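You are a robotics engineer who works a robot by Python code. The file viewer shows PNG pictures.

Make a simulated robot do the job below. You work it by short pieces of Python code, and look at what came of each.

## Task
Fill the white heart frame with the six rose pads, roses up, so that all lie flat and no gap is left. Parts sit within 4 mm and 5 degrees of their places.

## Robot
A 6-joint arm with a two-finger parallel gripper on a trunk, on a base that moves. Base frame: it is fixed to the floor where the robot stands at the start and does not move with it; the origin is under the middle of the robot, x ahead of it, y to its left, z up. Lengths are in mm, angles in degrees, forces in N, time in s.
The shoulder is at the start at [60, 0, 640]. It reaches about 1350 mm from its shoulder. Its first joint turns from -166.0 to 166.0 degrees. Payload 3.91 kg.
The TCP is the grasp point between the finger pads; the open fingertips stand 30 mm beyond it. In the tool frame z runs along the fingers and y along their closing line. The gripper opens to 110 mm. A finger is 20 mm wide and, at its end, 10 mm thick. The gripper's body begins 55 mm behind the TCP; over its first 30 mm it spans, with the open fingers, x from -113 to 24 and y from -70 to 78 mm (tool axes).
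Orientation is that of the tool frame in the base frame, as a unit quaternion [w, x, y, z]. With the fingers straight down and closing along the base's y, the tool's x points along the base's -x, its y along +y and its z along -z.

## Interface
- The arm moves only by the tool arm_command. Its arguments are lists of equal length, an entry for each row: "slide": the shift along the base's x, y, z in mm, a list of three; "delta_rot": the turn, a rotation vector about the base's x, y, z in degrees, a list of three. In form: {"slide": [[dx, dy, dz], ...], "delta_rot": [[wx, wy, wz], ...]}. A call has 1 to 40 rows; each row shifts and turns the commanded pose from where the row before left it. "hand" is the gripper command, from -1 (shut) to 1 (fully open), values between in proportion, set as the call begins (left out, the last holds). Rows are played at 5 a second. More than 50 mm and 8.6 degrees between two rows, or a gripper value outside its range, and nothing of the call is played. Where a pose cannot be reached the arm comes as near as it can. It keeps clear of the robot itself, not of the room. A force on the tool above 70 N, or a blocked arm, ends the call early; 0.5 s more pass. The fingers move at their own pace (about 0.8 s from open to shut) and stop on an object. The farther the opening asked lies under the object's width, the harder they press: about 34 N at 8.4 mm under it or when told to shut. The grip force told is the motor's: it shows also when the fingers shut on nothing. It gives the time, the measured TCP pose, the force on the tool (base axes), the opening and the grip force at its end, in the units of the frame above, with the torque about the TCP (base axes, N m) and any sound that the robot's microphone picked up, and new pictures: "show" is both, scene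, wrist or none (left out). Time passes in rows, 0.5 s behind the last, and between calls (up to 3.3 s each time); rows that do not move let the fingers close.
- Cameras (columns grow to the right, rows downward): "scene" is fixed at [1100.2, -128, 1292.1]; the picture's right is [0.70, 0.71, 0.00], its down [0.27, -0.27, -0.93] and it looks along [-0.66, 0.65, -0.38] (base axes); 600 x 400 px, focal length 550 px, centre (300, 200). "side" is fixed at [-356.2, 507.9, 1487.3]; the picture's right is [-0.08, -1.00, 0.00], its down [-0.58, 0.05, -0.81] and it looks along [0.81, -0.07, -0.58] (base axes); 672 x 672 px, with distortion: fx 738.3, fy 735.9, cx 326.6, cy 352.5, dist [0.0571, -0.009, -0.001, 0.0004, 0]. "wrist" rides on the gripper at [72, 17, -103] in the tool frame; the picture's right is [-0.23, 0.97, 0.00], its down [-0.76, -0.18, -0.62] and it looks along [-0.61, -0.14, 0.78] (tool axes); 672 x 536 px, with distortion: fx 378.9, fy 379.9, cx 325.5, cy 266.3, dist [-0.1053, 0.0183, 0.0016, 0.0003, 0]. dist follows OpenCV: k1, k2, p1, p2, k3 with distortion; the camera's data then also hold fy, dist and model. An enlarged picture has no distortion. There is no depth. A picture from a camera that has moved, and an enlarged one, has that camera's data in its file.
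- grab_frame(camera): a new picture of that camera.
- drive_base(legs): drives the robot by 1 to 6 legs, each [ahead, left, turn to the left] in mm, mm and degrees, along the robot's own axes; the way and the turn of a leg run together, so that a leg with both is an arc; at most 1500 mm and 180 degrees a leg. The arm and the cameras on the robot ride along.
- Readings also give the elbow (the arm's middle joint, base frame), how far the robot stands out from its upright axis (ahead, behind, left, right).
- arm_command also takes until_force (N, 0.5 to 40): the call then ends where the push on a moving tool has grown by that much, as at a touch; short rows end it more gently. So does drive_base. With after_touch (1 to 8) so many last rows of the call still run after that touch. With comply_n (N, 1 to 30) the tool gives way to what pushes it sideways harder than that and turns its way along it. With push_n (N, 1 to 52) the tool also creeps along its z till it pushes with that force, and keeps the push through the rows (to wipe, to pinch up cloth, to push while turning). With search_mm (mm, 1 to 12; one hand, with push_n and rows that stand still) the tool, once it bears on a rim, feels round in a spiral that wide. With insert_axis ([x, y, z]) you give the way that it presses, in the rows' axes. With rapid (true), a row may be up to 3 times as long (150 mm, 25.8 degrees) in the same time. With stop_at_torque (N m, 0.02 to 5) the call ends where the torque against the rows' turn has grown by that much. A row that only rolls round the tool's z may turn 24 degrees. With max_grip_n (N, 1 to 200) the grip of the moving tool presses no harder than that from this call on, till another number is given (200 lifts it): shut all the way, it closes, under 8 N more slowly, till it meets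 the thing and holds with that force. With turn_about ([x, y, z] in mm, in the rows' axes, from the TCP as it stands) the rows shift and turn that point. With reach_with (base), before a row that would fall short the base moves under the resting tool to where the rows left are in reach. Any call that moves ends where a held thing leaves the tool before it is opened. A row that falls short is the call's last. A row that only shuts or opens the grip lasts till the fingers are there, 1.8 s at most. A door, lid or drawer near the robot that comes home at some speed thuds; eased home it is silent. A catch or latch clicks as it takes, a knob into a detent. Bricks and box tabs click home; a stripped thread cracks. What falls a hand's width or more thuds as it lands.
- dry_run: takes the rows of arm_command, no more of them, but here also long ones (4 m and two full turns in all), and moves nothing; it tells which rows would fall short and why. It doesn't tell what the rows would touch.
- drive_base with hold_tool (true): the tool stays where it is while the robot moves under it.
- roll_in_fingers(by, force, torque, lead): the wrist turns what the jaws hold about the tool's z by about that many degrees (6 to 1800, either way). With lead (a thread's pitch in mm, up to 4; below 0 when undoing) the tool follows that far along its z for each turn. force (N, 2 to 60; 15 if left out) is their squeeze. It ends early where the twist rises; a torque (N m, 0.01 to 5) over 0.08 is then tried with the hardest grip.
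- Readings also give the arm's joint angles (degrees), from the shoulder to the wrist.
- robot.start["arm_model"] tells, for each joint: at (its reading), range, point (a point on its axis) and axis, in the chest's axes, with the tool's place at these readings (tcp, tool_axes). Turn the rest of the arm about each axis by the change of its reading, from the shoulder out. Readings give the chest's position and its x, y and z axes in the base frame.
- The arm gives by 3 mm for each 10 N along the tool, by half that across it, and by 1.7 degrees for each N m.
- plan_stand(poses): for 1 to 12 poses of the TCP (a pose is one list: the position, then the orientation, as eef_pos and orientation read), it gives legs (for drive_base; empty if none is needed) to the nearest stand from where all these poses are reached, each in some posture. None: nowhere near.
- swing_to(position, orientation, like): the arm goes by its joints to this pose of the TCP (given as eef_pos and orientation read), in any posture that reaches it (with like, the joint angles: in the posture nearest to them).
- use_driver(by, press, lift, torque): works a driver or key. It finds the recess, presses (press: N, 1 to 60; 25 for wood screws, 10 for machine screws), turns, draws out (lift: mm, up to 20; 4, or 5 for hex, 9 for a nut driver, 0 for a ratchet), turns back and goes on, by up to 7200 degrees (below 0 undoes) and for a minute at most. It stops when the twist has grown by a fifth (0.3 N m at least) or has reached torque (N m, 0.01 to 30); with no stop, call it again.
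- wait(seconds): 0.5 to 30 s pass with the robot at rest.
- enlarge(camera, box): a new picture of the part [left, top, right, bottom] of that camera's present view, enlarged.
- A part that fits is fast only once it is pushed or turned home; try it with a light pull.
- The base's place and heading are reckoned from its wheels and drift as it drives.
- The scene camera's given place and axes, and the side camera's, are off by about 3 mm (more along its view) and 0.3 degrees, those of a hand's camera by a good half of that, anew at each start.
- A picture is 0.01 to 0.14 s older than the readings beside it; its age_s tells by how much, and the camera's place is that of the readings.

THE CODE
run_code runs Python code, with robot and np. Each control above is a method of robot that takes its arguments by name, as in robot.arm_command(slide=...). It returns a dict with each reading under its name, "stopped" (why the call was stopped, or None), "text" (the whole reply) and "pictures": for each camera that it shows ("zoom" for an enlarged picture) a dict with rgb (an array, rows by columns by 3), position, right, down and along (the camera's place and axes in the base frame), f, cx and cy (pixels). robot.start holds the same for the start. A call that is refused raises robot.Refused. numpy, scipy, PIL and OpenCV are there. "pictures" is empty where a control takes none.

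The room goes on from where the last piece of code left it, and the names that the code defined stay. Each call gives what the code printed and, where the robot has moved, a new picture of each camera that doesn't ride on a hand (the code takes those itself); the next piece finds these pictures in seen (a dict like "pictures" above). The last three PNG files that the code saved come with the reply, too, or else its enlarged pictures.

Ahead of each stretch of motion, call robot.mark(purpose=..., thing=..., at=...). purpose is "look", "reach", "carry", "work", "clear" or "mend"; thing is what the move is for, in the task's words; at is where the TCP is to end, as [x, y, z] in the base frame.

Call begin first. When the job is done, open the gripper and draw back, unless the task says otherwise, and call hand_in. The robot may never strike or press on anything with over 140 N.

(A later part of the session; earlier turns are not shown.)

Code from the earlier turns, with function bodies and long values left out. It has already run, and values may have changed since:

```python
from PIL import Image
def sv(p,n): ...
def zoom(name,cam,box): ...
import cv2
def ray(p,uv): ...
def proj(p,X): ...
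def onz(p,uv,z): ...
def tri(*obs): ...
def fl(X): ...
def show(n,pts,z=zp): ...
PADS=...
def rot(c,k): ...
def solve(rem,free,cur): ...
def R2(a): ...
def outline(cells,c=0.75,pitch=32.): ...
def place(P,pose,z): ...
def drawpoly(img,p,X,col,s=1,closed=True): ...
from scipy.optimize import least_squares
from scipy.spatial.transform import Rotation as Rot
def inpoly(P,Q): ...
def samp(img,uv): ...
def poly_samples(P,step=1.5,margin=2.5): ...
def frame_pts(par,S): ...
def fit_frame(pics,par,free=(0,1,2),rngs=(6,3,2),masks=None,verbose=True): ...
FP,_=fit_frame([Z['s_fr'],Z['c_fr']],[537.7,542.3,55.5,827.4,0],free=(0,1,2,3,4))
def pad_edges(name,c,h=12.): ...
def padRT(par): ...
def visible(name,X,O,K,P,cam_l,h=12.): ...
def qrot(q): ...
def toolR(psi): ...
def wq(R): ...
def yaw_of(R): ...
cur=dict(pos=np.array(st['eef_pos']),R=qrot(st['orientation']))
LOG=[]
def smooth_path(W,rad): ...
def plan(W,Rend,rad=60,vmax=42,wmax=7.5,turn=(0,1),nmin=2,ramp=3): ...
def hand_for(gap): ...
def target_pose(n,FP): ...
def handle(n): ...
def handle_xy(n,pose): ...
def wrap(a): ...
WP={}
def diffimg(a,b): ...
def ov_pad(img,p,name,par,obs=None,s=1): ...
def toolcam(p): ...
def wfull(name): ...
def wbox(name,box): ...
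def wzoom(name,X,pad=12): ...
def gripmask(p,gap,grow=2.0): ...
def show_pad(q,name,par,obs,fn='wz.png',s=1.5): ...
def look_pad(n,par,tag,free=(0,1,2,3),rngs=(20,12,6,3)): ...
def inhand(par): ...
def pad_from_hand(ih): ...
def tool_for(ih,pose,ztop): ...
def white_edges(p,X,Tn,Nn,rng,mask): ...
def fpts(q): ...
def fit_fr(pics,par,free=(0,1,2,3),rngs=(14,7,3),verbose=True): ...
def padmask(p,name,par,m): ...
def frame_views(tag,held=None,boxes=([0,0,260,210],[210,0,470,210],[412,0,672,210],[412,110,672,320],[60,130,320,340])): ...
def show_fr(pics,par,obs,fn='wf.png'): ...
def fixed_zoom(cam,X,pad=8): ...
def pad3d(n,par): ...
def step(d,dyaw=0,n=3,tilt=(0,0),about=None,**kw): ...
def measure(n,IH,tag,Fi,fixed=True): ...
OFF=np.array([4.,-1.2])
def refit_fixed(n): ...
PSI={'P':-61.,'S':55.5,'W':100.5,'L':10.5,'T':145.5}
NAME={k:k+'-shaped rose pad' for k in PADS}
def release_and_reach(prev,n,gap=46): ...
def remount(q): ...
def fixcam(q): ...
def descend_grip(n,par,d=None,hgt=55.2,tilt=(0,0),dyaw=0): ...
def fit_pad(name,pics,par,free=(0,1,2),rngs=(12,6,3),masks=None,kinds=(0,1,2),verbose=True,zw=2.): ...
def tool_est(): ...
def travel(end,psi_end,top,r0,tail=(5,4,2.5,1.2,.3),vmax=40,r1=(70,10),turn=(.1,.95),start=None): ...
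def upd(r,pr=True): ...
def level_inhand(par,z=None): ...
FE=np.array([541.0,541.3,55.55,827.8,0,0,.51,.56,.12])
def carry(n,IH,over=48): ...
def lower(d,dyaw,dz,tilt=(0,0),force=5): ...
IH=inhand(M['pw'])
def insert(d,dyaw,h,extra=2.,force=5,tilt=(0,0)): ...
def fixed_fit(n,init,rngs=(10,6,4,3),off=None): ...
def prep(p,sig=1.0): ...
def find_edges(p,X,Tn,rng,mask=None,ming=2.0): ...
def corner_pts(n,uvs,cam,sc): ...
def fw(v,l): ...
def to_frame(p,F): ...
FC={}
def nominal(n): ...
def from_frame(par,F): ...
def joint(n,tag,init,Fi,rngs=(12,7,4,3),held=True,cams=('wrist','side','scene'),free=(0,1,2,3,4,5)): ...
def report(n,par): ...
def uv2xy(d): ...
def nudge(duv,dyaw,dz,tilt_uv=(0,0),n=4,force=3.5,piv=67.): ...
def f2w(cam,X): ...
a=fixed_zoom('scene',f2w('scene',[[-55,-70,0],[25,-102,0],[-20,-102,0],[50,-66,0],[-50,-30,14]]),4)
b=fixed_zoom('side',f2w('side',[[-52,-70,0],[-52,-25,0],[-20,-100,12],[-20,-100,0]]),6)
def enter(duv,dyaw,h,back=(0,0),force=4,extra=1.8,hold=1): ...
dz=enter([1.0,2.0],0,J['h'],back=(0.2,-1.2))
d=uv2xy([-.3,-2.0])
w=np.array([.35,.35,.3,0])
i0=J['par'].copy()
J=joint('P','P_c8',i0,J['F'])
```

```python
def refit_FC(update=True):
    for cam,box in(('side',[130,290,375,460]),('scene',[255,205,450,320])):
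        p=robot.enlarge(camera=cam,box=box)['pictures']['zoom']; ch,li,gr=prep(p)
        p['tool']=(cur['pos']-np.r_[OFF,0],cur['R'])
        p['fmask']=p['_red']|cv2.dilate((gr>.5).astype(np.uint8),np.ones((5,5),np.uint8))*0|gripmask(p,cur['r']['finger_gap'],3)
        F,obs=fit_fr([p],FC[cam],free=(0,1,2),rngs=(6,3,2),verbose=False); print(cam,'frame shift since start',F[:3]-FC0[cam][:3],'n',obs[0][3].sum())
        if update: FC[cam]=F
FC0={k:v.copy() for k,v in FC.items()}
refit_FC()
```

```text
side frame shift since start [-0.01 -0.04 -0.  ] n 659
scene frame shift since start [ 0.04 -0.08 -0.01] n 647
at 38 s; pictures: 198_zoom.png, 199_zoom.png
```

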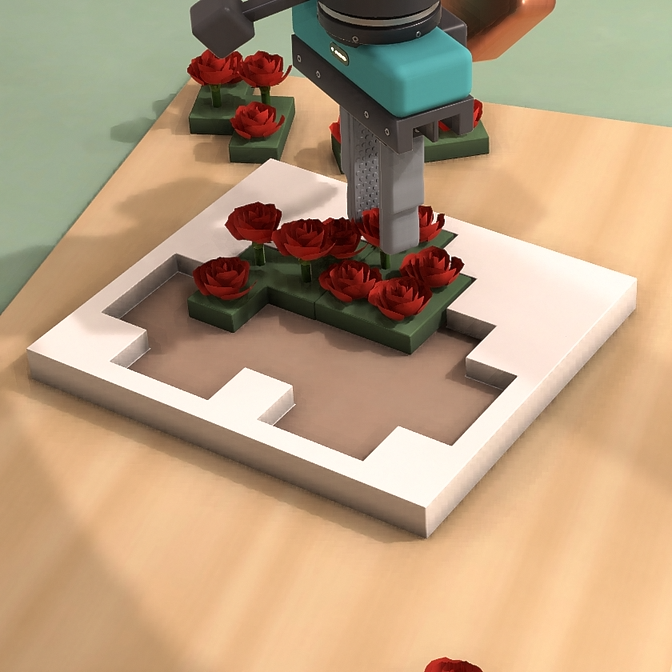

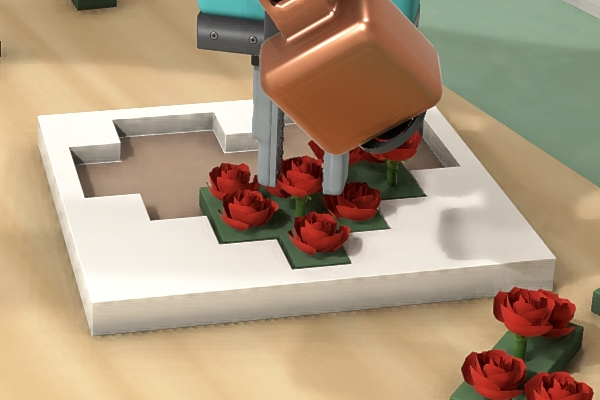

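```python
def travel(end,psi_end,top,r0,tail=(5,4,2.5,1.2,.3),vmax=40,r1=(70,10),turn=(.1,.95),level=False):
    dz=sum(tail); e=np.array(end,float); pre=e+[0,0,dz]
    dpsi=psi_end-cur['psi']; assert abs(dpsi)<175
    Rend=toolR(psi_end) if level else Rot.from_euler('z',dpsi,degrees=True)*cur['R']
    W=[np.r_[cur['pos'][:2],top],np.r_[e[:2],top],pre]
    rows=plan(W,Rend,rad=[r0,r1],turn=turn,vmax=vmax,wmax=8.2)
    for t in tail: rows['slide'].append([0,0,-t]); rows['delta_rot'].append([0,0,0])
    return rows
def release_and_reach(prev,n,gap=46):
    f=PADS[n]['fit']; psi=PSI[n]-wrap(target_pose(n,FE)[2]-f[2]); g=np.r_[handle_xy(n,f)+OFF,874.5]
    p0=cur['pos'].copy(); top=945
    robot.mark(purpose='clear',thing=NAME[prev],at=[p0[0],p0[1],p0[2]+24])
    upd(robot.arm_command(slide=[[0,0,0],[0,0,.5],[0,0,7],[0,0,16.5]],delta_rot=[[0,0,0]]*4,hand=hand_for(gap-4)))
    robot.mark(purpose='reach',thing=NAME[n],at=g.tolist())
    rows=travel(np.r_[g[:2],902],psi,top,(38,70),tail=(6,4,2,.5),r1=(80,26),turn=(.04,.96),level=True)
    print(len(rows['slide']),g,psi)
    upd(robot.arm_command(**rows,hand=hand_for(gap)))
    par=f.copy(); par[:2]+=OFF; par[3]=819.5; return par
def look_pad(n,par,tag,free=(0,1,2,3),rngs=(25,15,8,4,3)):
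    wfull(tag+'_full'); q=wzoom(tag,pad3d(n,par),12); q['mask']=gripmask(q,cur['r']['finger_gap'])
    pw,obs=fit_pad(n,[q],par,free=(0,1,2),rngs=rngs[:-2],masks=[q['mask']],verbose=False)
    pw,obs=fit_pad(n,[q],pw,free=free,rngs=rngs[-2:],masks=[q['mask']],zw=1.5); show_pad(q,n,pw,obs[0])
    print('handle',handle_xy(n,pw),'in tool',cur['R'].inv().apply(np.r_[handle_xy(n,pw),pw[3]]-cur['pos'])); return pw
pp=release_and_reach('P','S')
pp=look_pad('S',pp,'S_h'); sv(WP['full'],'w.png')
```

```text
t 39.4 pos [582.4, 516.4, 906.3] yaw -60.15 lean [-0.7, 1.99] F [0.1, 0.3, 0.2] tq [0.02, 0.05, 0.01] gap 41.5 grip 0.0 stopped None
    ['joint angles: [-43.6, 12.1, 0.0, 92.0, 2.3, 74.1, 103.1]', "joints allow a turn about the tool's z of: [60.0, -270.0]"]
13 [779.95 603.52 874.5 ] -98.51389914216475
t 42.4 pos [780.2, 600.6, 902.0] yaw -98.51 lean [-0.17, -0.15] F [-0.3, -0.3, -0.8] tq [0.0, 0.03, -0.03] gap 45.9 grip 0.1 stopped None
    ['joint angles: [-39.5, 33.8, 0.0, 59.4, 0.5, 85.9, 137.9]', "joints allow a turn about the tool's z of: [30.0, -310.0]"]
S [746.21, 591.91, -8.45, 817.9, 0.0, 0.0] n 185 medres 0.73
handle [780.21 603.04] in tool [ 2.67 -0.13 84.09]
at 42 s; pictures: scene, side, wz.png, w.png
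```

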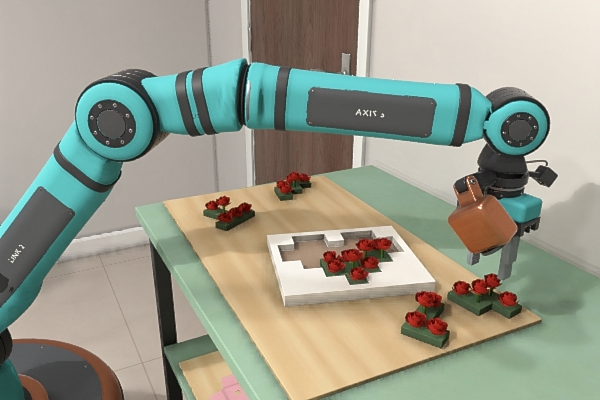

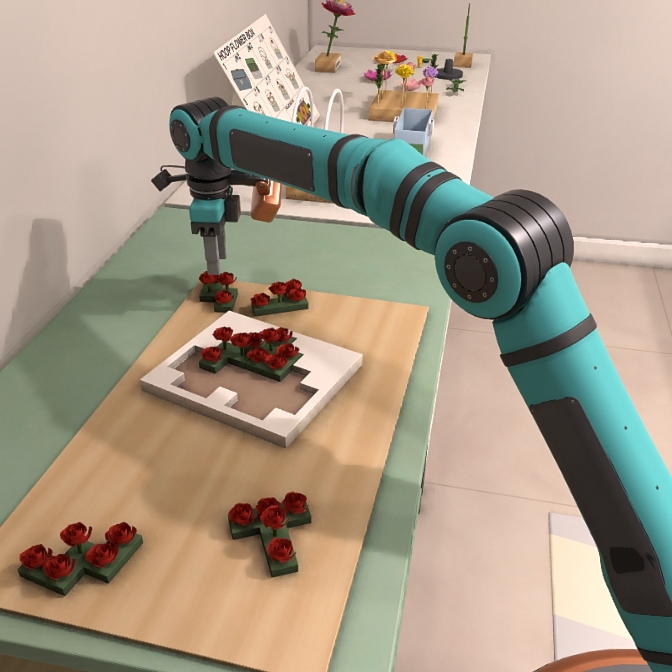

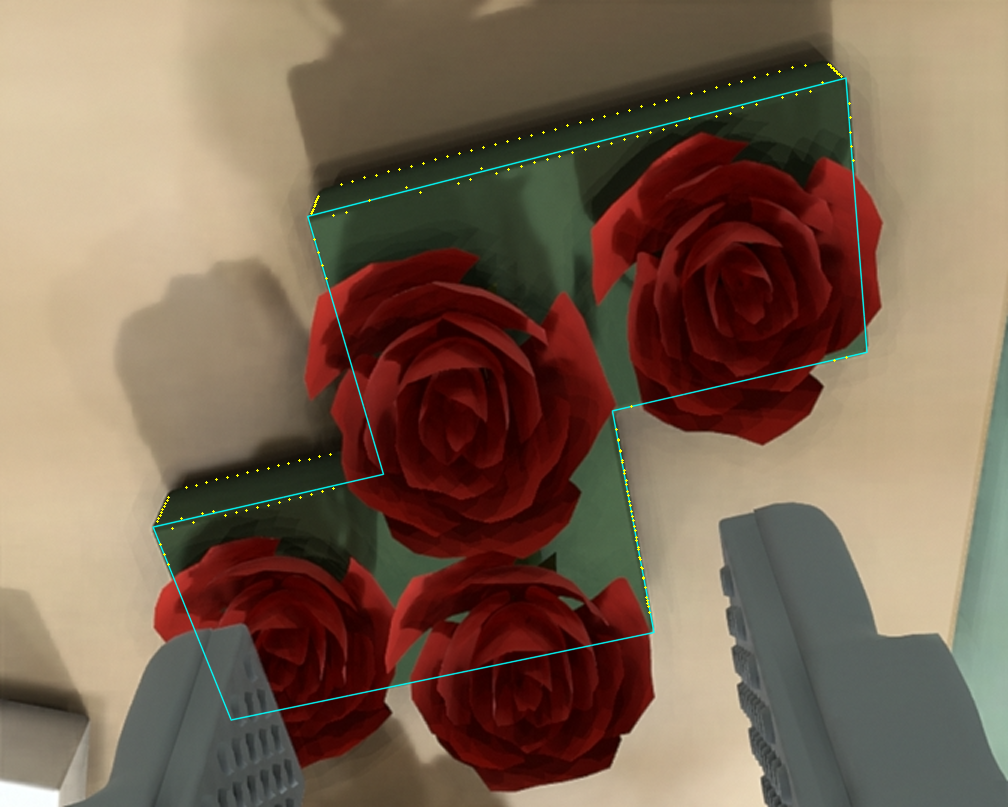

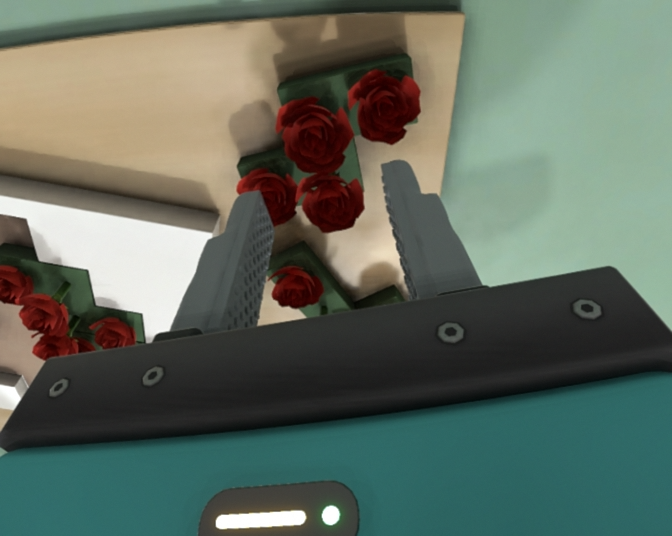

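```python
def descend_grip(n,par,d,tilt=(0,0),dyaw=0,N=28):
    wz=np.array([.16,.28,.28,.2,.08]); wx=np.array([.55,.35,.1,0,0])
    sl=np.c_[wx*d[0],wx*d[1],wz*d[2]]; dr=np.c_[wx*tilt[0],wx*tilt[1],wx*dyaw]
    upd(robot.arm_command(slide=np.round(sl,3).tolist(),delta_rot=np.round(dr,3).tolist(),until_force=6))
    p2=look_pad(n,par,n+'_g'); rel=cur['R'].inv().apply(np.r_[handle_xy(n,p2),p2[3]]-cur['pos'])
    if cur['r']['stopped'] or abs(rel[0])>3 or abs(rel[1])>3.5 or not 52.8<rel[2]<58: print('NOT GRIPPING'); return p2
    c=np.r_[handle_xy(n,p2)-cur['pos'][:2],0]; c=.7*c if np.linalg.norm(c)>1.2 else c*0
    upd(robot.arm_command(slide=[np.round(c,2).tolist()]+[[0,0,0]]*3,delta_rot=[[0,0,0]]*4,hand=-1,max_grip_n=N))
    return look_pad(n,p2,n+'_g2')
p3=descend_grip('S',pp,[0.2,1.8,-28.6])
```

```text
t 44.0 pos [781.0, 603.0, 874.6] yaw -98.51 lean [-0.17, -0.15] F [-0.1, 0.4, -0.2] tq [0.01, 0.01, -0.01] gap 45.9 grip 0.1 stopped None
    ['joint angles: [-39.5, 34.0, 0.0, 62.0, 0.5, 83.1, 137.9]', "joints allow a turn about the tool's z of: [30.0, -310.0]"]
S [745.71, 592.49, -8.34, 819.08, 0.0, 0.0] n 159 medres 0.59
handle [779.69 603.68] in tool [ 0.65 -1.25 55.52]
t 45.1 pos [779.7, 604.2, 874.1] yaw -98.51 lean [-0.09, -0.07] F [-0.5, 0.3, 0.5] tq [0.01, 0.01, 0.0] gap 21.9 grip 25.7 stopped None
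    ['mean force: [-0.27, -0.45, 0.64]', 'joint angles: [-39.6, 34.0, 0.0, 61.9, 0.4, 83.1, 138.1]', "joints allow a turn about the tool's z of: [30.0, -310.0]"]
S [745.59, 592.92, -8.25, 818.02, 0.0, 0.0] n 140 medres 0.82
handle [779.56 604.16] in tool [ 0.03 -0.06 56.08]
at 45 s; pictures: scene, side, wz.png
```

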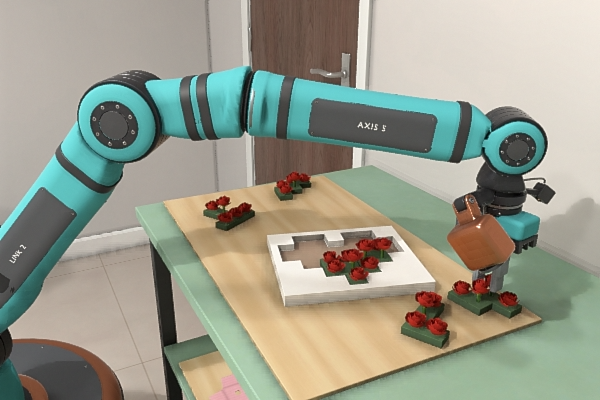

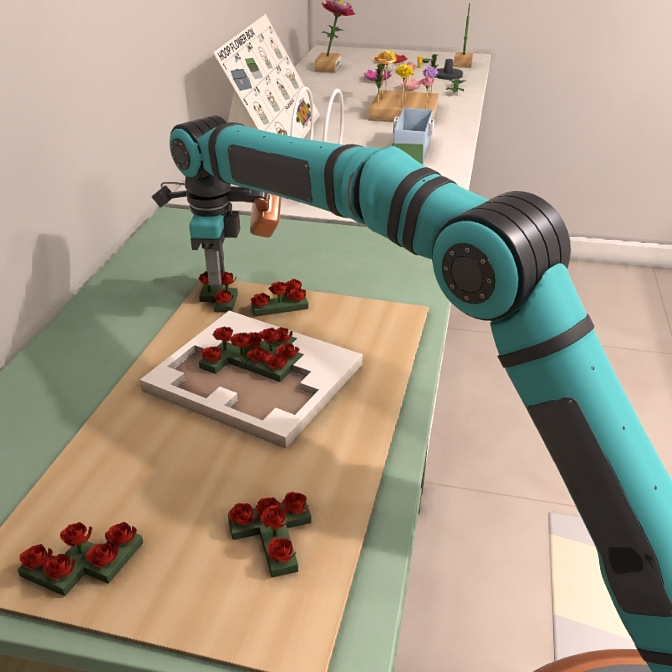

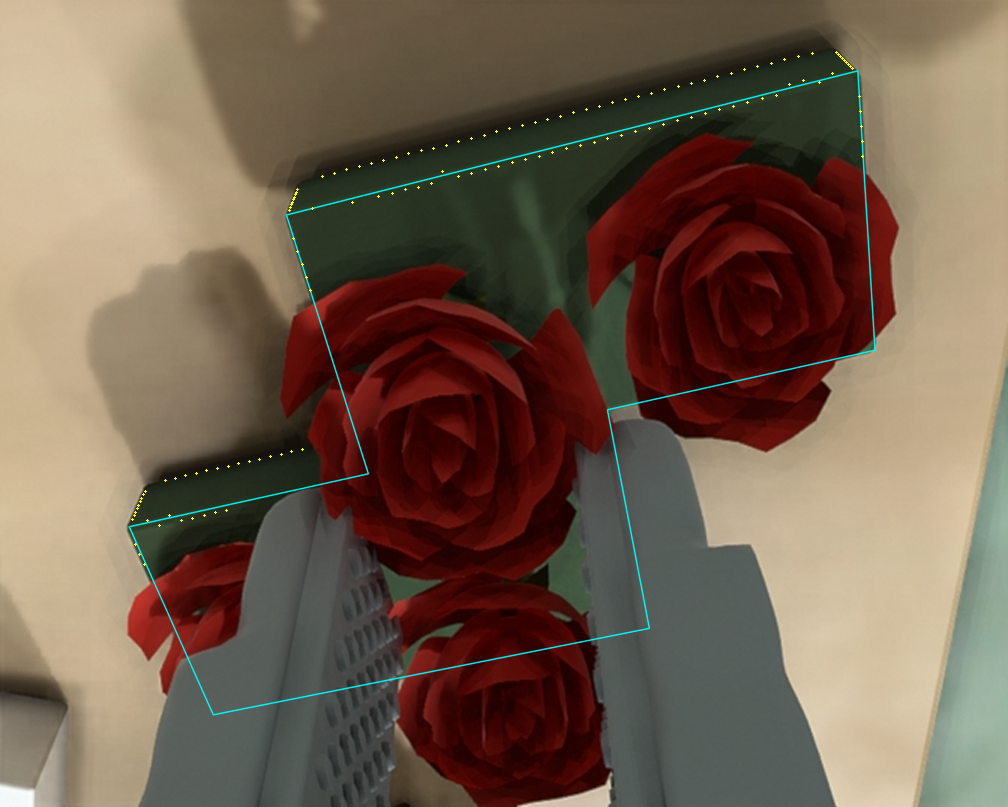

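```python
def carry(n,IH,over=48,tail=(5,4,2.5,1.2,.3),top=966):
    tp=target_pose(n,FE); end,Rend=tool_for(IH,tp,FE[3]-.3); hov=end+[0,0,12.4+over]
    robot.mark(purpose='carry',thing=NAME[n],at=end.tolist())
    rows=travel(hov,cur['psi']+wrap(yaw_of(Rend)-cur['psi']),top=top,r0=(32,60),r1=(60,top-hov[2]-sum(tail)),turn=(.12,.97),tail=tail)
    print(len(rows['slide']),hov,yaw_of(Rend))
    upd(robot.arm_command(**rows))
def held_fn(n,IH):
    def f(F):
        pw=pad_from_hand(IH); R,t=padRT(F[:6]); X=(np.array([pw[0],pw[1],pw[3]])-t)@R; a=pw[2]-F[2]; a=nominal(n)[2]+wrap(a-nominal(n)[2])
        return np.array([X[0],X[1],a,X[2],0,0,.7,12])
    return f
def jheld(n,tag,Fi,**k):
    f=held_fn(n,IH); return joint(n,tag,f(Fi),Fi,held=f,**k)
FE=np.array([541.0,541.4,55.62,828.1,0,0,.51,.56,.12])
IH=level_inhand(p3,55.6)
carry('S',IH,over=26,tail=(8,7,6,4,2.5,1.2,.3))
J=jheld('S','S_c1',FE)
```

```text
32 [546.53 634.59 921.8 ] 55.354303981075404
t 51.9 pos [546.6, 633.6, 921.8] yaw 55.28 lean [0.11, -0.46] F [0.6, 0.2, -0.6] tq [0.03, 0.02, -0.01] gap 21.8 grip 26.2 stopped None
    ['joint angles: [-52.4, 18.5, 0.0, 81.4, -0.2, 79.3, -2.9]', "joints allow a turn about the tool's z of: [170.0, -170.0]"]
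frame [542.32, 539.95, 55.5, 827.88, -0.04, -0.01, 0.51, 0.56, 0.12] n 227 medres 0.10
S [95.47, 16.83, 90.21, 38.53, -0.39, 1.6] n 490 medres 0.95
S handle du,dv [-0.98  0.69] bottom over rim 26.77 yaw 0.21 tilt [-0.39  1.6 ]  corners du -1.16..-0.81 dv 0.58..0.80 z 25.79..27.75
at 52 s; pictures: scene, side
```

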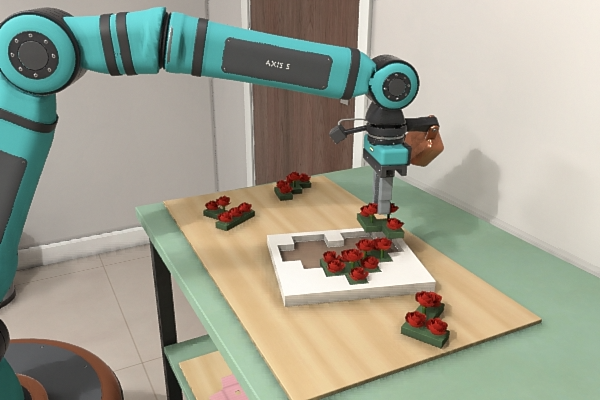

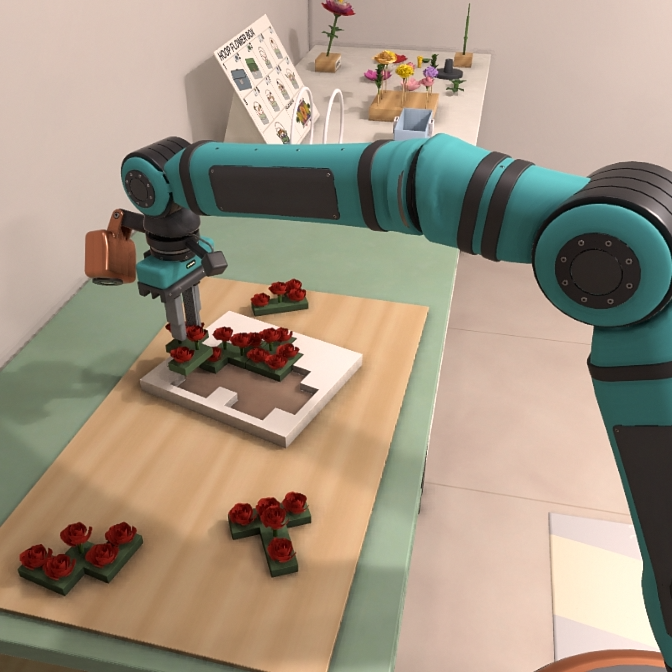

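View /workdir/runs/start0/j.png

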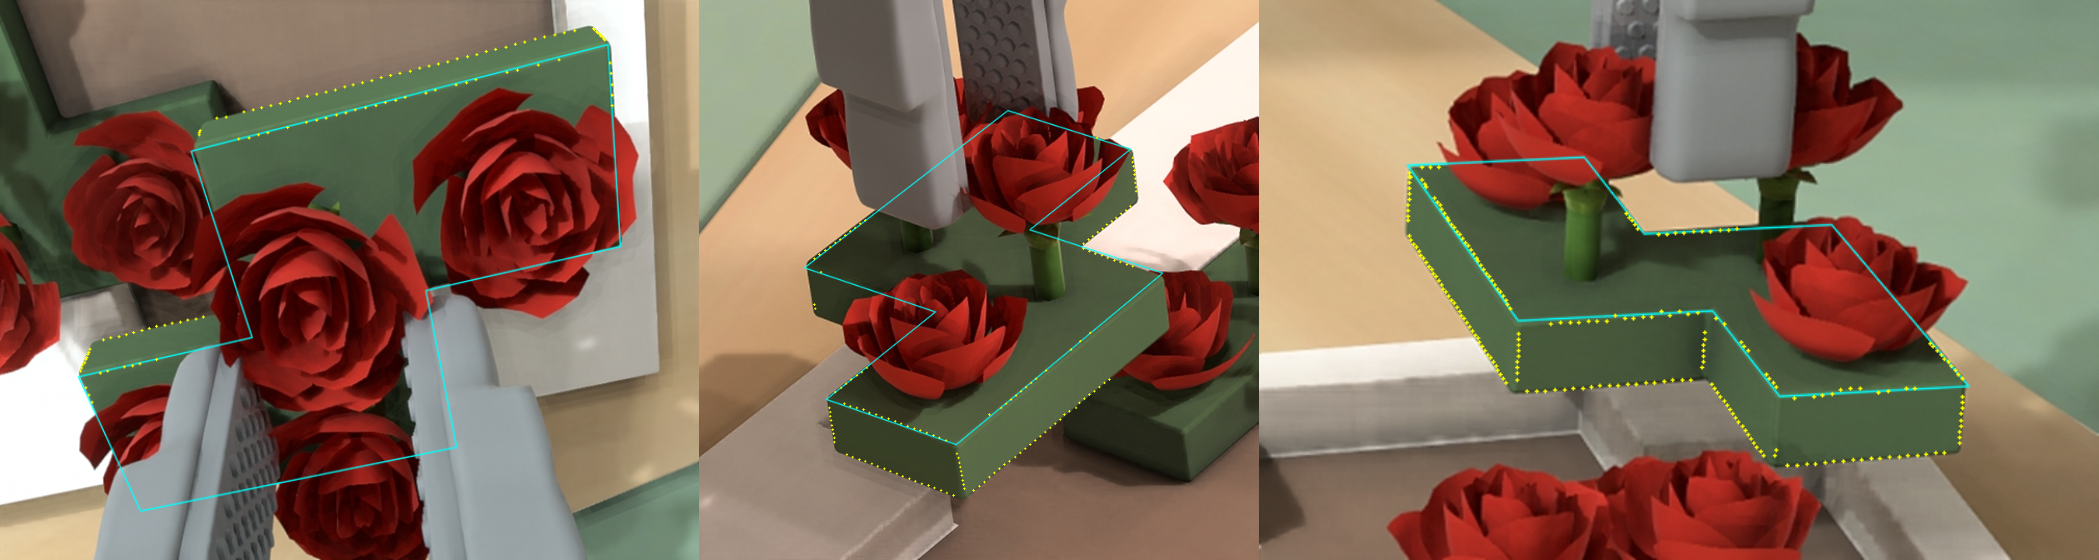

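```python
def inhand_fit(n,k,IH):
    q=WP[k]; pos,R=q['tool']; t=toolcam(q); 
    # level stand-in frame: tool axes turned back to z up
    Rl=toolR(0); t['position']=Rl.apply(t['position'])
    for a in('right','down','along'): t[a]=Rl.apply(t[a])
    o=Rl.apply(IH[0]); M_=(Rl*IH[1]).as_matrix(); a=np.degrees(np.arctan2(M_[1,0],M_[0,0]))
    m=gripmask(q,cur['r']['finger_gap'])
    par,_=fit_pad(n,[t],[o[0],o[1],a,o[2],0,0,.7,12],free=(0,1,2),rngs=(10,5,3),masks=[m],verbose=False); print(k,handle_xy(n,par),par[2]); return par
inhand_fit('S','S_g2',IH); inhand_fit('S','S_c1',IH)
a,b=WP['S_g2_full']['rgb'],WP['S_c1_full']['rgb']
def redm(im): im=cv2.GaussianBlur(im.astype(np.float32),(0,0),.7); return np.clip((im[...,0]-im[...,1])/(im[...,0]+im[...,1]+8),0,1)
for nm,bx in(('low rose',(355,70,435,150)),('tall rose',(280,110,355,170))):
    A_,B_=[redm(x[bx[1]:bx[3],bx[0]:bx[2]]) for x in(a,b)]; print(nm,cv2.phaseCorrelate(A_.astype(np.float64),B_.astype(np.float64)))
def placed(n,F,init=None,cams=(0,1,2),tag='tmp'):
    par=nominal(n) if init is None else init.copy(); par[3]=-.2; views=[];ms=[]
    if 0 in cams:
        q=wzoom(tag,pad3d(n,from_frame(par,F)),8); ms.append(gripmask(q,cur['r']['finger_gap'])); views.append(to_frame(q,F))
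    for cam in('side','scene'):
        p=fixed_zoom(cam,pad3d(n,from_frame(par,FC[cam]))); p['tool']=(cur['pos']-np.r_[OFF,0],cur['R']); ms.append(gripmask(p,cur['r']['finger_gap'],1.5)); views.append(to_frame(p,FC[cam]))
    return par,views,ms
def fit_placed(n,F,init=None,cams=(0,1,2),hide=None,kinds=(0,)):
    par,views,ms=placed(n,F,init,cams)
    if hide is not None:
        for v,m in zip(views,ms): padmask(v,hide[0],hide[1],m)
    par,obs=fit_pad(n,views,par,free=(0,1,2),rngs=(9,5,3),masks=ms,kinds=kinds)
    ims=[]
    for v,o in zip(views,obs):
        img=v['rgb'].copy(); ov_pad(img,v,n,par,o); ims.append(cv2.resize(img,(int(img.shape[1]*560/img.shape[0]),560)))
    Image.fromarray(np.hstack(ims)).save('pl_%s.png'%n); return report(n,par)
i0=nominal('Z'); i0[:2]+=[.8,.2]
PZ=fit_placed('Z',J['F'],i0,hide=('S',J['par']))
```

```text
S_g2 [-0.18  0.  ] 90.24216153553323
S_c1 [-0.21 -0.16] 90.1635948908314
low rose ((-0.02858010795739574, 0.4301449213821229), 0.8126078494562446)
tall rose ((0.586933293780163, 0.43620033024355465), 0.781663453735398)
Z [32.56, -47.88, 0.09, -0.2, 0.0, 0.0] n 183 medres 0.68
Z handle du,dv [0.51 0.15] bottom over rim -12.20 yaw 0.09 tilt [0. 0.]  corners du 0.44..0.59 dv 0.10..0.20 z -12.20..-12.20
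at 52 s; pictures: none, as the robot has not moved
```

```python
RR=[1.0]
def edge_normals(O,K):
    n1=O.copy(); n2=np.zeros_like(O); n2[K==0,2]=1; n2[K==1,2]=-1
    v=K==2; n1[v]=O[v]*[1,0,0]; n2[v]=O[v]*[0,1,0]; return n1,n2
def convex_flags(X,O,K,P):
    cv_=np.ones(len(X),bool); v=np.where(K==2)[0]
    for i in v: cv_[i]=not inpoly(P,(X[i,:2]+O[i,:2]*[1,-1])[None])[0]
    return cv_
def round_off(X,T,O,K,P,cam_l):
    n1,n2=edge_normals(O,K); d=cam_l-X; d-=(d*T).sum(1)[:,None]*T; d/=np.linalg.norm(d,axis=1)[:,None]
    a,b=(d*n1).sum(1),(d*n2).sum(1); m=np.cross(T,d); m*=np.sign((m*(n1+n2)).sum(1))[:,None]
    sil=(a*b<0); mm=np.where(sil[:,None],m,(n1+n2)/np.sqrt(2))
    off=mm-(n1+n2); off[~convex_flags(X,O,K,P)]=0; return off,sil
def fit_pad(name,pics,par,free=(0,1,2),rngs=(12,6,3),masks=None,kinds=(0,1,2),verbose=True,zw=2.,wns=.5):
    par=np.array(par,float); par=np.r_[par[:8],par[8] if len(par)>8 else RR[0]]; free=list(free); p0=par.copy()
    X0,T0,O0,K,P=pad_edges(name,0.75)
    def pts(q,off):
        R,t=padRT(q); X=X0+(0.75-q[6])*O0; X[K==1,2]=-q[7]; return (X+q[8]*off)@R.T+t
    for rng in rngs:
        obs=[];ex=[];R,t=padRT(par)
        for i,p in enumerate(pics):
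            cl=(p['position']-t)@R; vis=visible(name,X0,O0,K,P,cl); off,sil=round_off(X0,T0,O0,K,P,cl)
            m,n,ok=find_edges(p,pts(par,off),T0@R.T,rng,None if masks is None else masks[i]); obs.append((p,m,n,ok&vis&np.isin(K,kinds))); ex.append((off,np.where(sil,1.,wns)))
        def res(v):
            q=par.copy(); q[free]=v; out=[]
            for (p,m,n,ok),(off,w) in zip(obs,ex):
                e=((proj(p,pts(q,off))-m)*n).sum(1)[ok]; out.append(np.sign(e)*np.sqrt(np.log1p(e*e))*w[ok])
            return np.r_[np.concatenate(out),zw*(q[3]-p0[3]),.5*(q[4]-p0[4]),.5*(q[5]-p0[5])]
        r=least_squares(res,par[free]); par[free]=r.x
    if verbose: print(name,np.round(par,2).tolist(),'n',len(r.fun),'medres %.2f'%np.median(np.abs(r.fun)))
    return par[:8],obs
for n in 'LTW':
    par=PADS[n]['fit'].copy(); par[6:]=[.7,12]
    vs=[to_frame(fixed_zoom(c,pad3d(n,par)),FC[c]) for c in('side','scene')]
    R,t=padRT(np.r_[FP[:4],0,0]); X=(np.array([par[0],par[1],par[3]])-t)@R; i0=np.array([X[0],X[1],par[2]-FP[2],X[2],0,0,.7,12])
    i1,_=fit_pad(n,vs,i0,free=(0,1,2,3),rngs=(15,8,4),zw=.2,verbose=False)
    fit_pad(n,vs,i1,free=(0,1,2,3,4,5,6,7,8),rngs=(4,3),zw=.2)
fit_pad('S',J['views'],J['par'],free=(0,1,2,3,4,5,6,7,8),rngs=(4,3),masks=J['ms'],zw=.2)
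report('S',fit_pad('S',J['views'],J['par'],free=(0,1,2,3,4,5),rngs=(4,3),masks=J['ms'],zw=.2)[0]);
```

```text
L [52.06, -208.9, -44.67, -8.96, -0.26, -0.2, 1.04, 11.1, -0.72] n 407 medres 0.30
T [-178.19, 227.54, -44.13, -8.62, -0.02, 0.03, 0.79, 11.8, 0.31] n 543 medres 0.35
W [-28.15, 409.08, -84.94, -8.59, 0.01, -0.02, 1.05, 11.77, -0.16] n 513 medres 0.37
S [94.89, 16.68, 89.6, 40.09, -0.56, 0.47, 0.04, 14.1, 3.38] n 515 medres 0.51
S [94.67, 16.87, 89.76, 38.79, -0.13, -0.13, 0.7, 12.0, 1.0] n 466 medres 0.72
S handle du,dv [-1.17  0.91] bottom over rim 26.68 yaw -0.24 tilt [-0.13 -0.13]  corners du -1.37..-0.98 dv 0.78..1.04 z 26.51..26.85
at 52 s; pictures: 229_zoom.png, 230_zoom.png, 231_zoom.png
```

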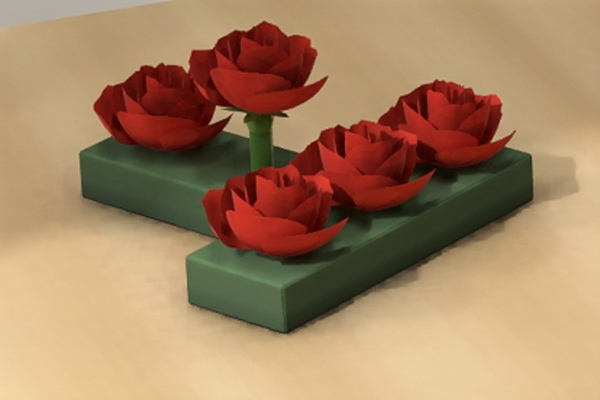

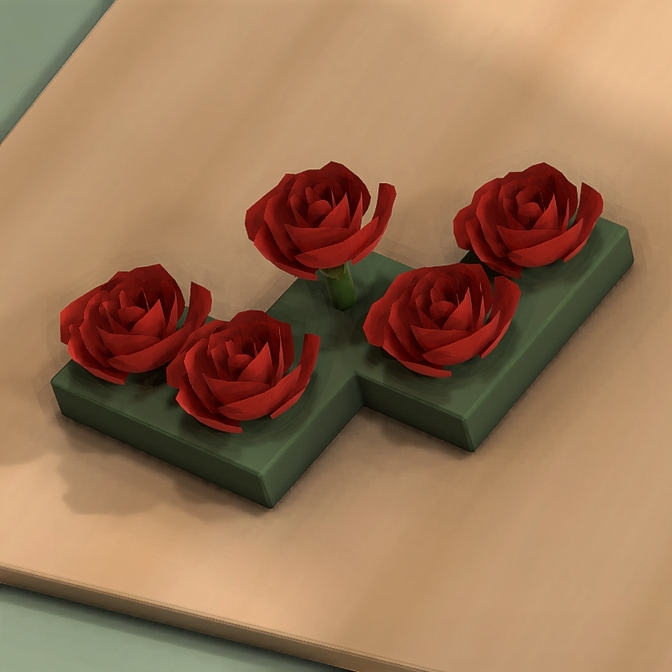

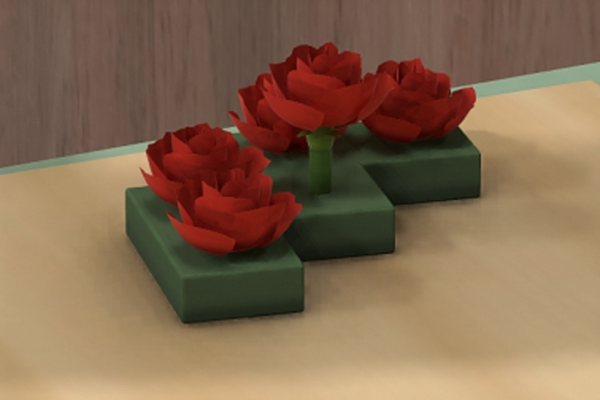

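```python
RR[0]=.5
def lower(duv,dyaw,dz,force=4):
    d=uv2xy(duv); n=max(5,int(np.ceil(dz/4.2))+2); wz=np.ones(n); wz[0]=.6; wz[-3:]=[.75,.5,.25]; wz/=wz.sum(); wx=np.r_[.6,.4,np.zeros(n-2)]
    upd(robot.arm_command(slide=np.round(np.c_[wx*d[0],wx*d[1],-wz*dz],3).tolist(),delta_rot=np.round(np.c_[wx*0,wx*0,wx*dyaw],3).tolist(),until_force=force))
def set_IH(J):
    pw=from_frame(J['par'],J['F']); return inhand(pw)
IH=set_IH(J)
lower([1.35,-.3],0,25.3)
J=jheld('S','S_c2',J['F'])
```

```text
t 54.0 pos [545.4, 635.2, 896.1] yaw 55.28 lean [0.11, -0.46] F [-1.1, -0.1, 0.4] tq [-0.02, 0.04, 0.0] gap 21.8 grip 25.8 stopped None
    ['joint angles: [-52.4, 18.9, 0.0, 83.4, -0.1, 76.9, -2.9]', "joints allow a turn about the tool's z of: [170.0, -170.0]"]
frame [542.43, 540.58, 55.74, 824.99, 0.31, 0.06, 0.51, 0.56, 0.12] n 102 medres 0.08
S [95.0, 18.17, 89.73, 15.27, -0.24, -0.23, 0.7, 12.0, 0.5] n 239 medres 0.25
S handle du,dv [-0.8  2.2] bottom over rim 3.07 yaw -0.27 tilt [-0.24 -0.23]  corners du -1.02..-0.57 dv 2.05..2.35 z 2.74..3.39
at 54 s; pictures: scene, side
```

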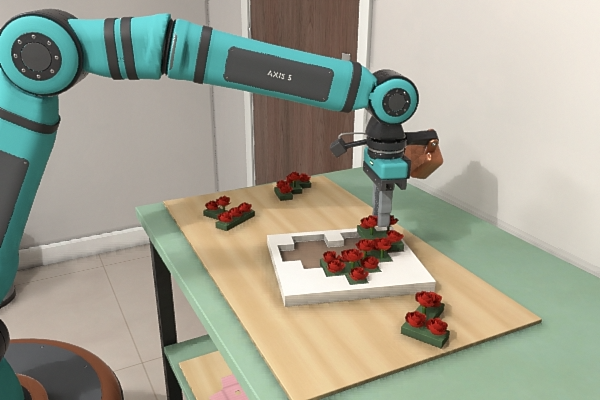

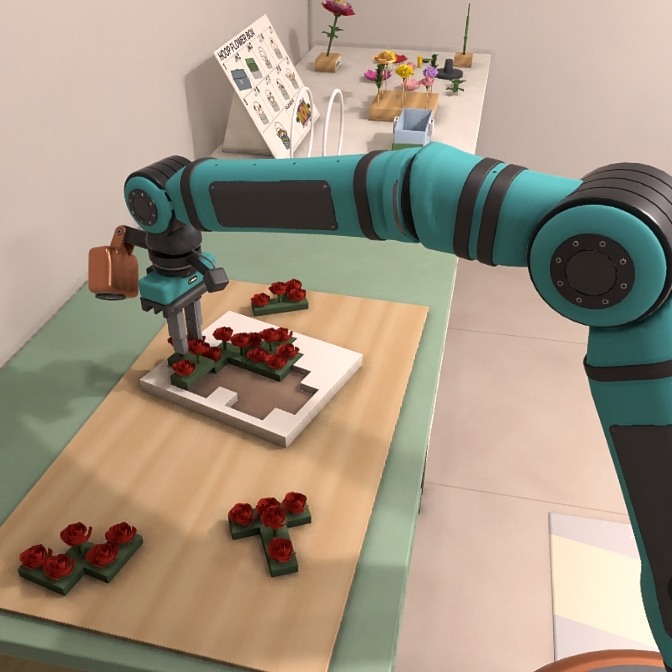

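```python
def sub_fit(n,J,idx,free=(0,1,2,3),init=None,rngs=(10,6,3)):
    par,obs=fit_pad(n,[J['views'][i] for i in idx],J['par'] if init is None else init,free=free,rngs=rngs,masks=[J['ms'][i] for i in idx],zw=.3)
    ims=[]
    for i,o in zip(idx,obs):
        img=J['views'][i]['rgb'].copy(); ov_pad(img,J['views'][i],n,par,o); ims.append(cv2.resize(img,(int(img.shape[1]*640/img.shape[0]),640)))
    Image.fromarray(np.hstack(ims)).save('sub.png'); return report(n,par)
i0=J['par'].copy(); i0[3]=13.5; i0[4:6]=0
Jf=sub_fit('S',J,[1,2],init=i0,rngs=(16,10,6,3))
pics=[WP['S_c2_f%d'%i] for i in range(5)]
F,obs=fit_fr(pics,np.r_[J['F'][:3],827.9,0,0,J['F'][6:]],free=(0,1,2),rngs=(20,10,4,3)); show_fr(pics,F,obs,'wf2.png')
F,obs=fit_fr(pics,F,free=(0,1,2,3),rngs=(3,))
```

```text
S [95.92, 15.89, 89.83, 14.02, 0.0, 0.0, 0.7, 12.0, 0.5] n 240 medres 0.55
S handle du,dv [ 0.01 -0.06] bottom over rim 2.02 yaw -0.17 tilt [0. 0.]  corners du -0.13..0.16 dv -0.15..0.04 z 2.02..2.02
frame [539.63, 540.69, 55.49, 827.9, 0.0, 0.0, 0.51, 0.56, 0.12] n 178 medres 0.18
frame [539.82, 541.27, 55.52, 827.02, 0.0, 0.0, 0.51, 0.56, 0.12] n 178 medres 0.14
at 54 s; pictures: sub.png
```

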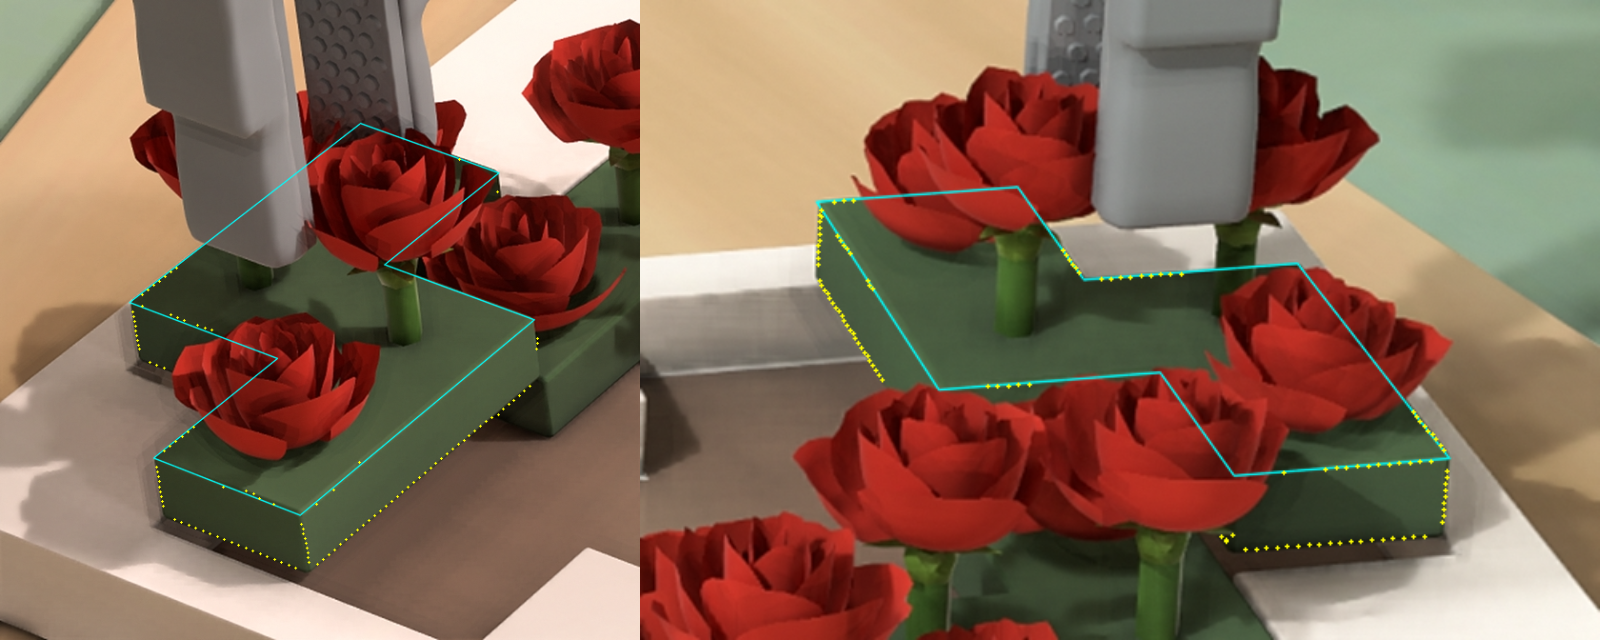

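```python
def fixed_meas(n,init,rngs=(18,10,6,3),free=(0,1,2,3),kinds=(0,1,2)):
    views=[];ms=[]
    for cam in('side','scene'):
        p=fixed_zoom(cam,pad3d(n,from_frame(init,FC[cam]))); p['tool']=(cur['pos']+np.r_[FC[cam][:2]-FE[:2],0],cur['R']); ms.append(gripmask(p,cur['r']['finger_gap'],1.5)); views.append(to_frame(p,FC[cam]))
    par,obs=fit_pad(n,views,init,free=free,rngs=rngs,masks=ms,zw=.3,kinds=kinds); ims=[]
    for v,o in zip(views,obs):
        img=v['rgb'].copy(); ov_pad(img,v,n,par,o); ims.append(cv2.resize(img,(int(img.shape[1]*640/img.shape[0]),640)))
    Image.fromarray(np.hstack(ims)).save('fx.png'); return dict(report(n,par),views=views,ms=ms)
dz=enter([.35,0],0,Jf['h'],back=(.3,0))
i0=Jf['par'].copy(); i0[3]=max(i0[3]-dz,-.2); i0[0]+=.4
Jf=fixed_meas('S',i0)
```

```text
t 57.0 pos [546.9, 635.4, 883.6] yaw 55.28 lean [0.01, -0.51] F [-1.2, 0.0, 1.4] tq [-0.05, 0.0, 0.0] gap 21.8 grip 26.0 stopped stopped in row 11: the force on the tool changed by as much as was asked; the commanded pose now lies on the row's line, as far along as the tool got
    ['joint angles: [-52.4, 19.3, 0.0, 84.5, -0.2, 75.6, -2.9]', "joints allow a turn about the tool's z of: [170.0, -170.0]", "stopped in row 11: the force on the tool changed by as much as was asked; the commanded pose now lies on the row's line, as far along as the tool got"]
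went down 12.5 of the 14.2 to the floor
S [96.71, 15.68, 90.0, -0.35, 0.0, 0.0, 0.7, 12.0, 0.5] n 192 medres 0.49
S handle du,dv [ 0.72 -0.32] bottom over rim -12.35 yaw -0.00 tilt [0. 0.]  corners du 0.71..0.72 dv -0.32..-0.32 z -12.35..-12.35
at 57 s; pictures: scene, side, fx.png
```

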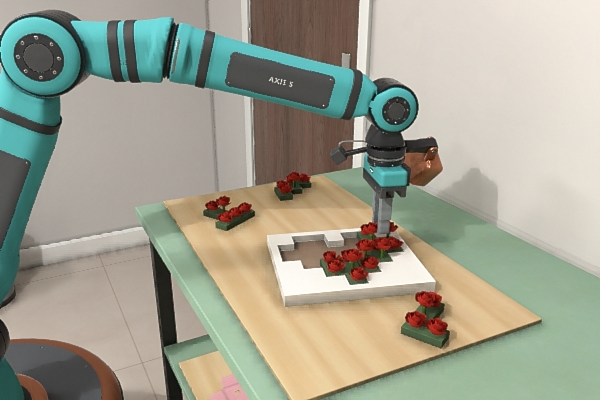

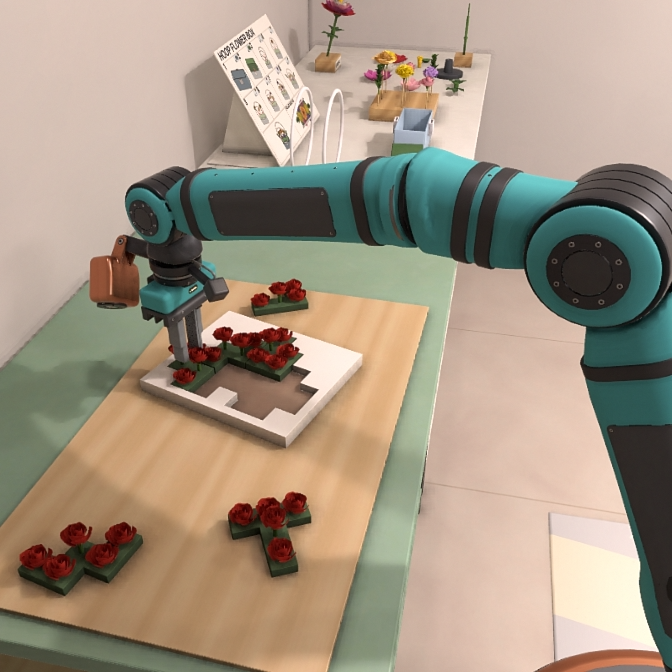

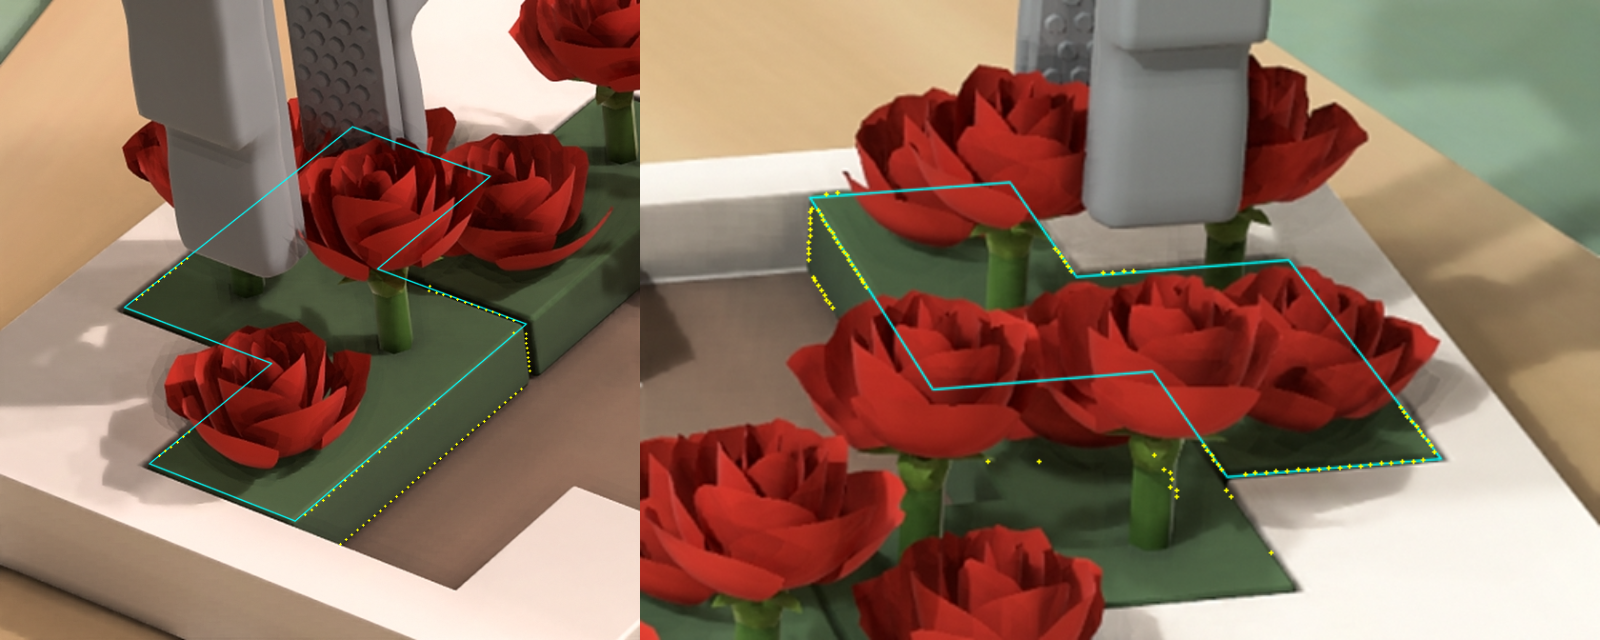

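```python
PSI.update(W=55.6,T=55.6,L=55.6)
refit_fixed('W')
pp=release_and_reach('S','W')
pp=look_pad('W',pp,'W_h'); sv(WP['full'],'w.png')
```

```text
W [184.75, 750.42, -29.62, 820.55, 0.0, 0.0, 0.7, 12.0, 0.5] n 417 medres 0.44
t 58.5 pos [547.6, 635.7, 905.2] yaw 55.28 lean [0.01, -0.51] F [1.0, 0.2, 0.0] tq [0.01, -0.01, 0.0] gap 42.1 grip 0.0 stopped None
    ['joint angles: [-52.3, 19.0, 0.0, 82.4, -0.1, 78.0, -3.0]', "joints allow a turn about the tool's z of: [170.0, -170.0]"]
16 [216.57 733.41 874.5 ] 60.35788014752993
t 61.8 pos [216.3, 732.4, 903.6] yaw 60.41 lean [-0.12, 0.2] F [0.0, -0.4, 0.1] tq [-0.01, -0.01, 0.0] gap 45.8 grip 0.1 stopped None
    ['joint angles: [-78.2, 13.8, 0.0, 90.1, -0.1, 74.9, 17.9]', "joints allow a turn about the tool's z of: [150.0, -190.0]"]
W [187.51, 748.89, -29.41, 819.44, 0.0, 0.0, 0.7, 12.0, 0.5] n 225 medres 0.51
handle [215.39 733.18] in tool [-0.06  0.89 84.16]
at 62 s; pictures: scene, side, fb.png, wz.png, w.png
```

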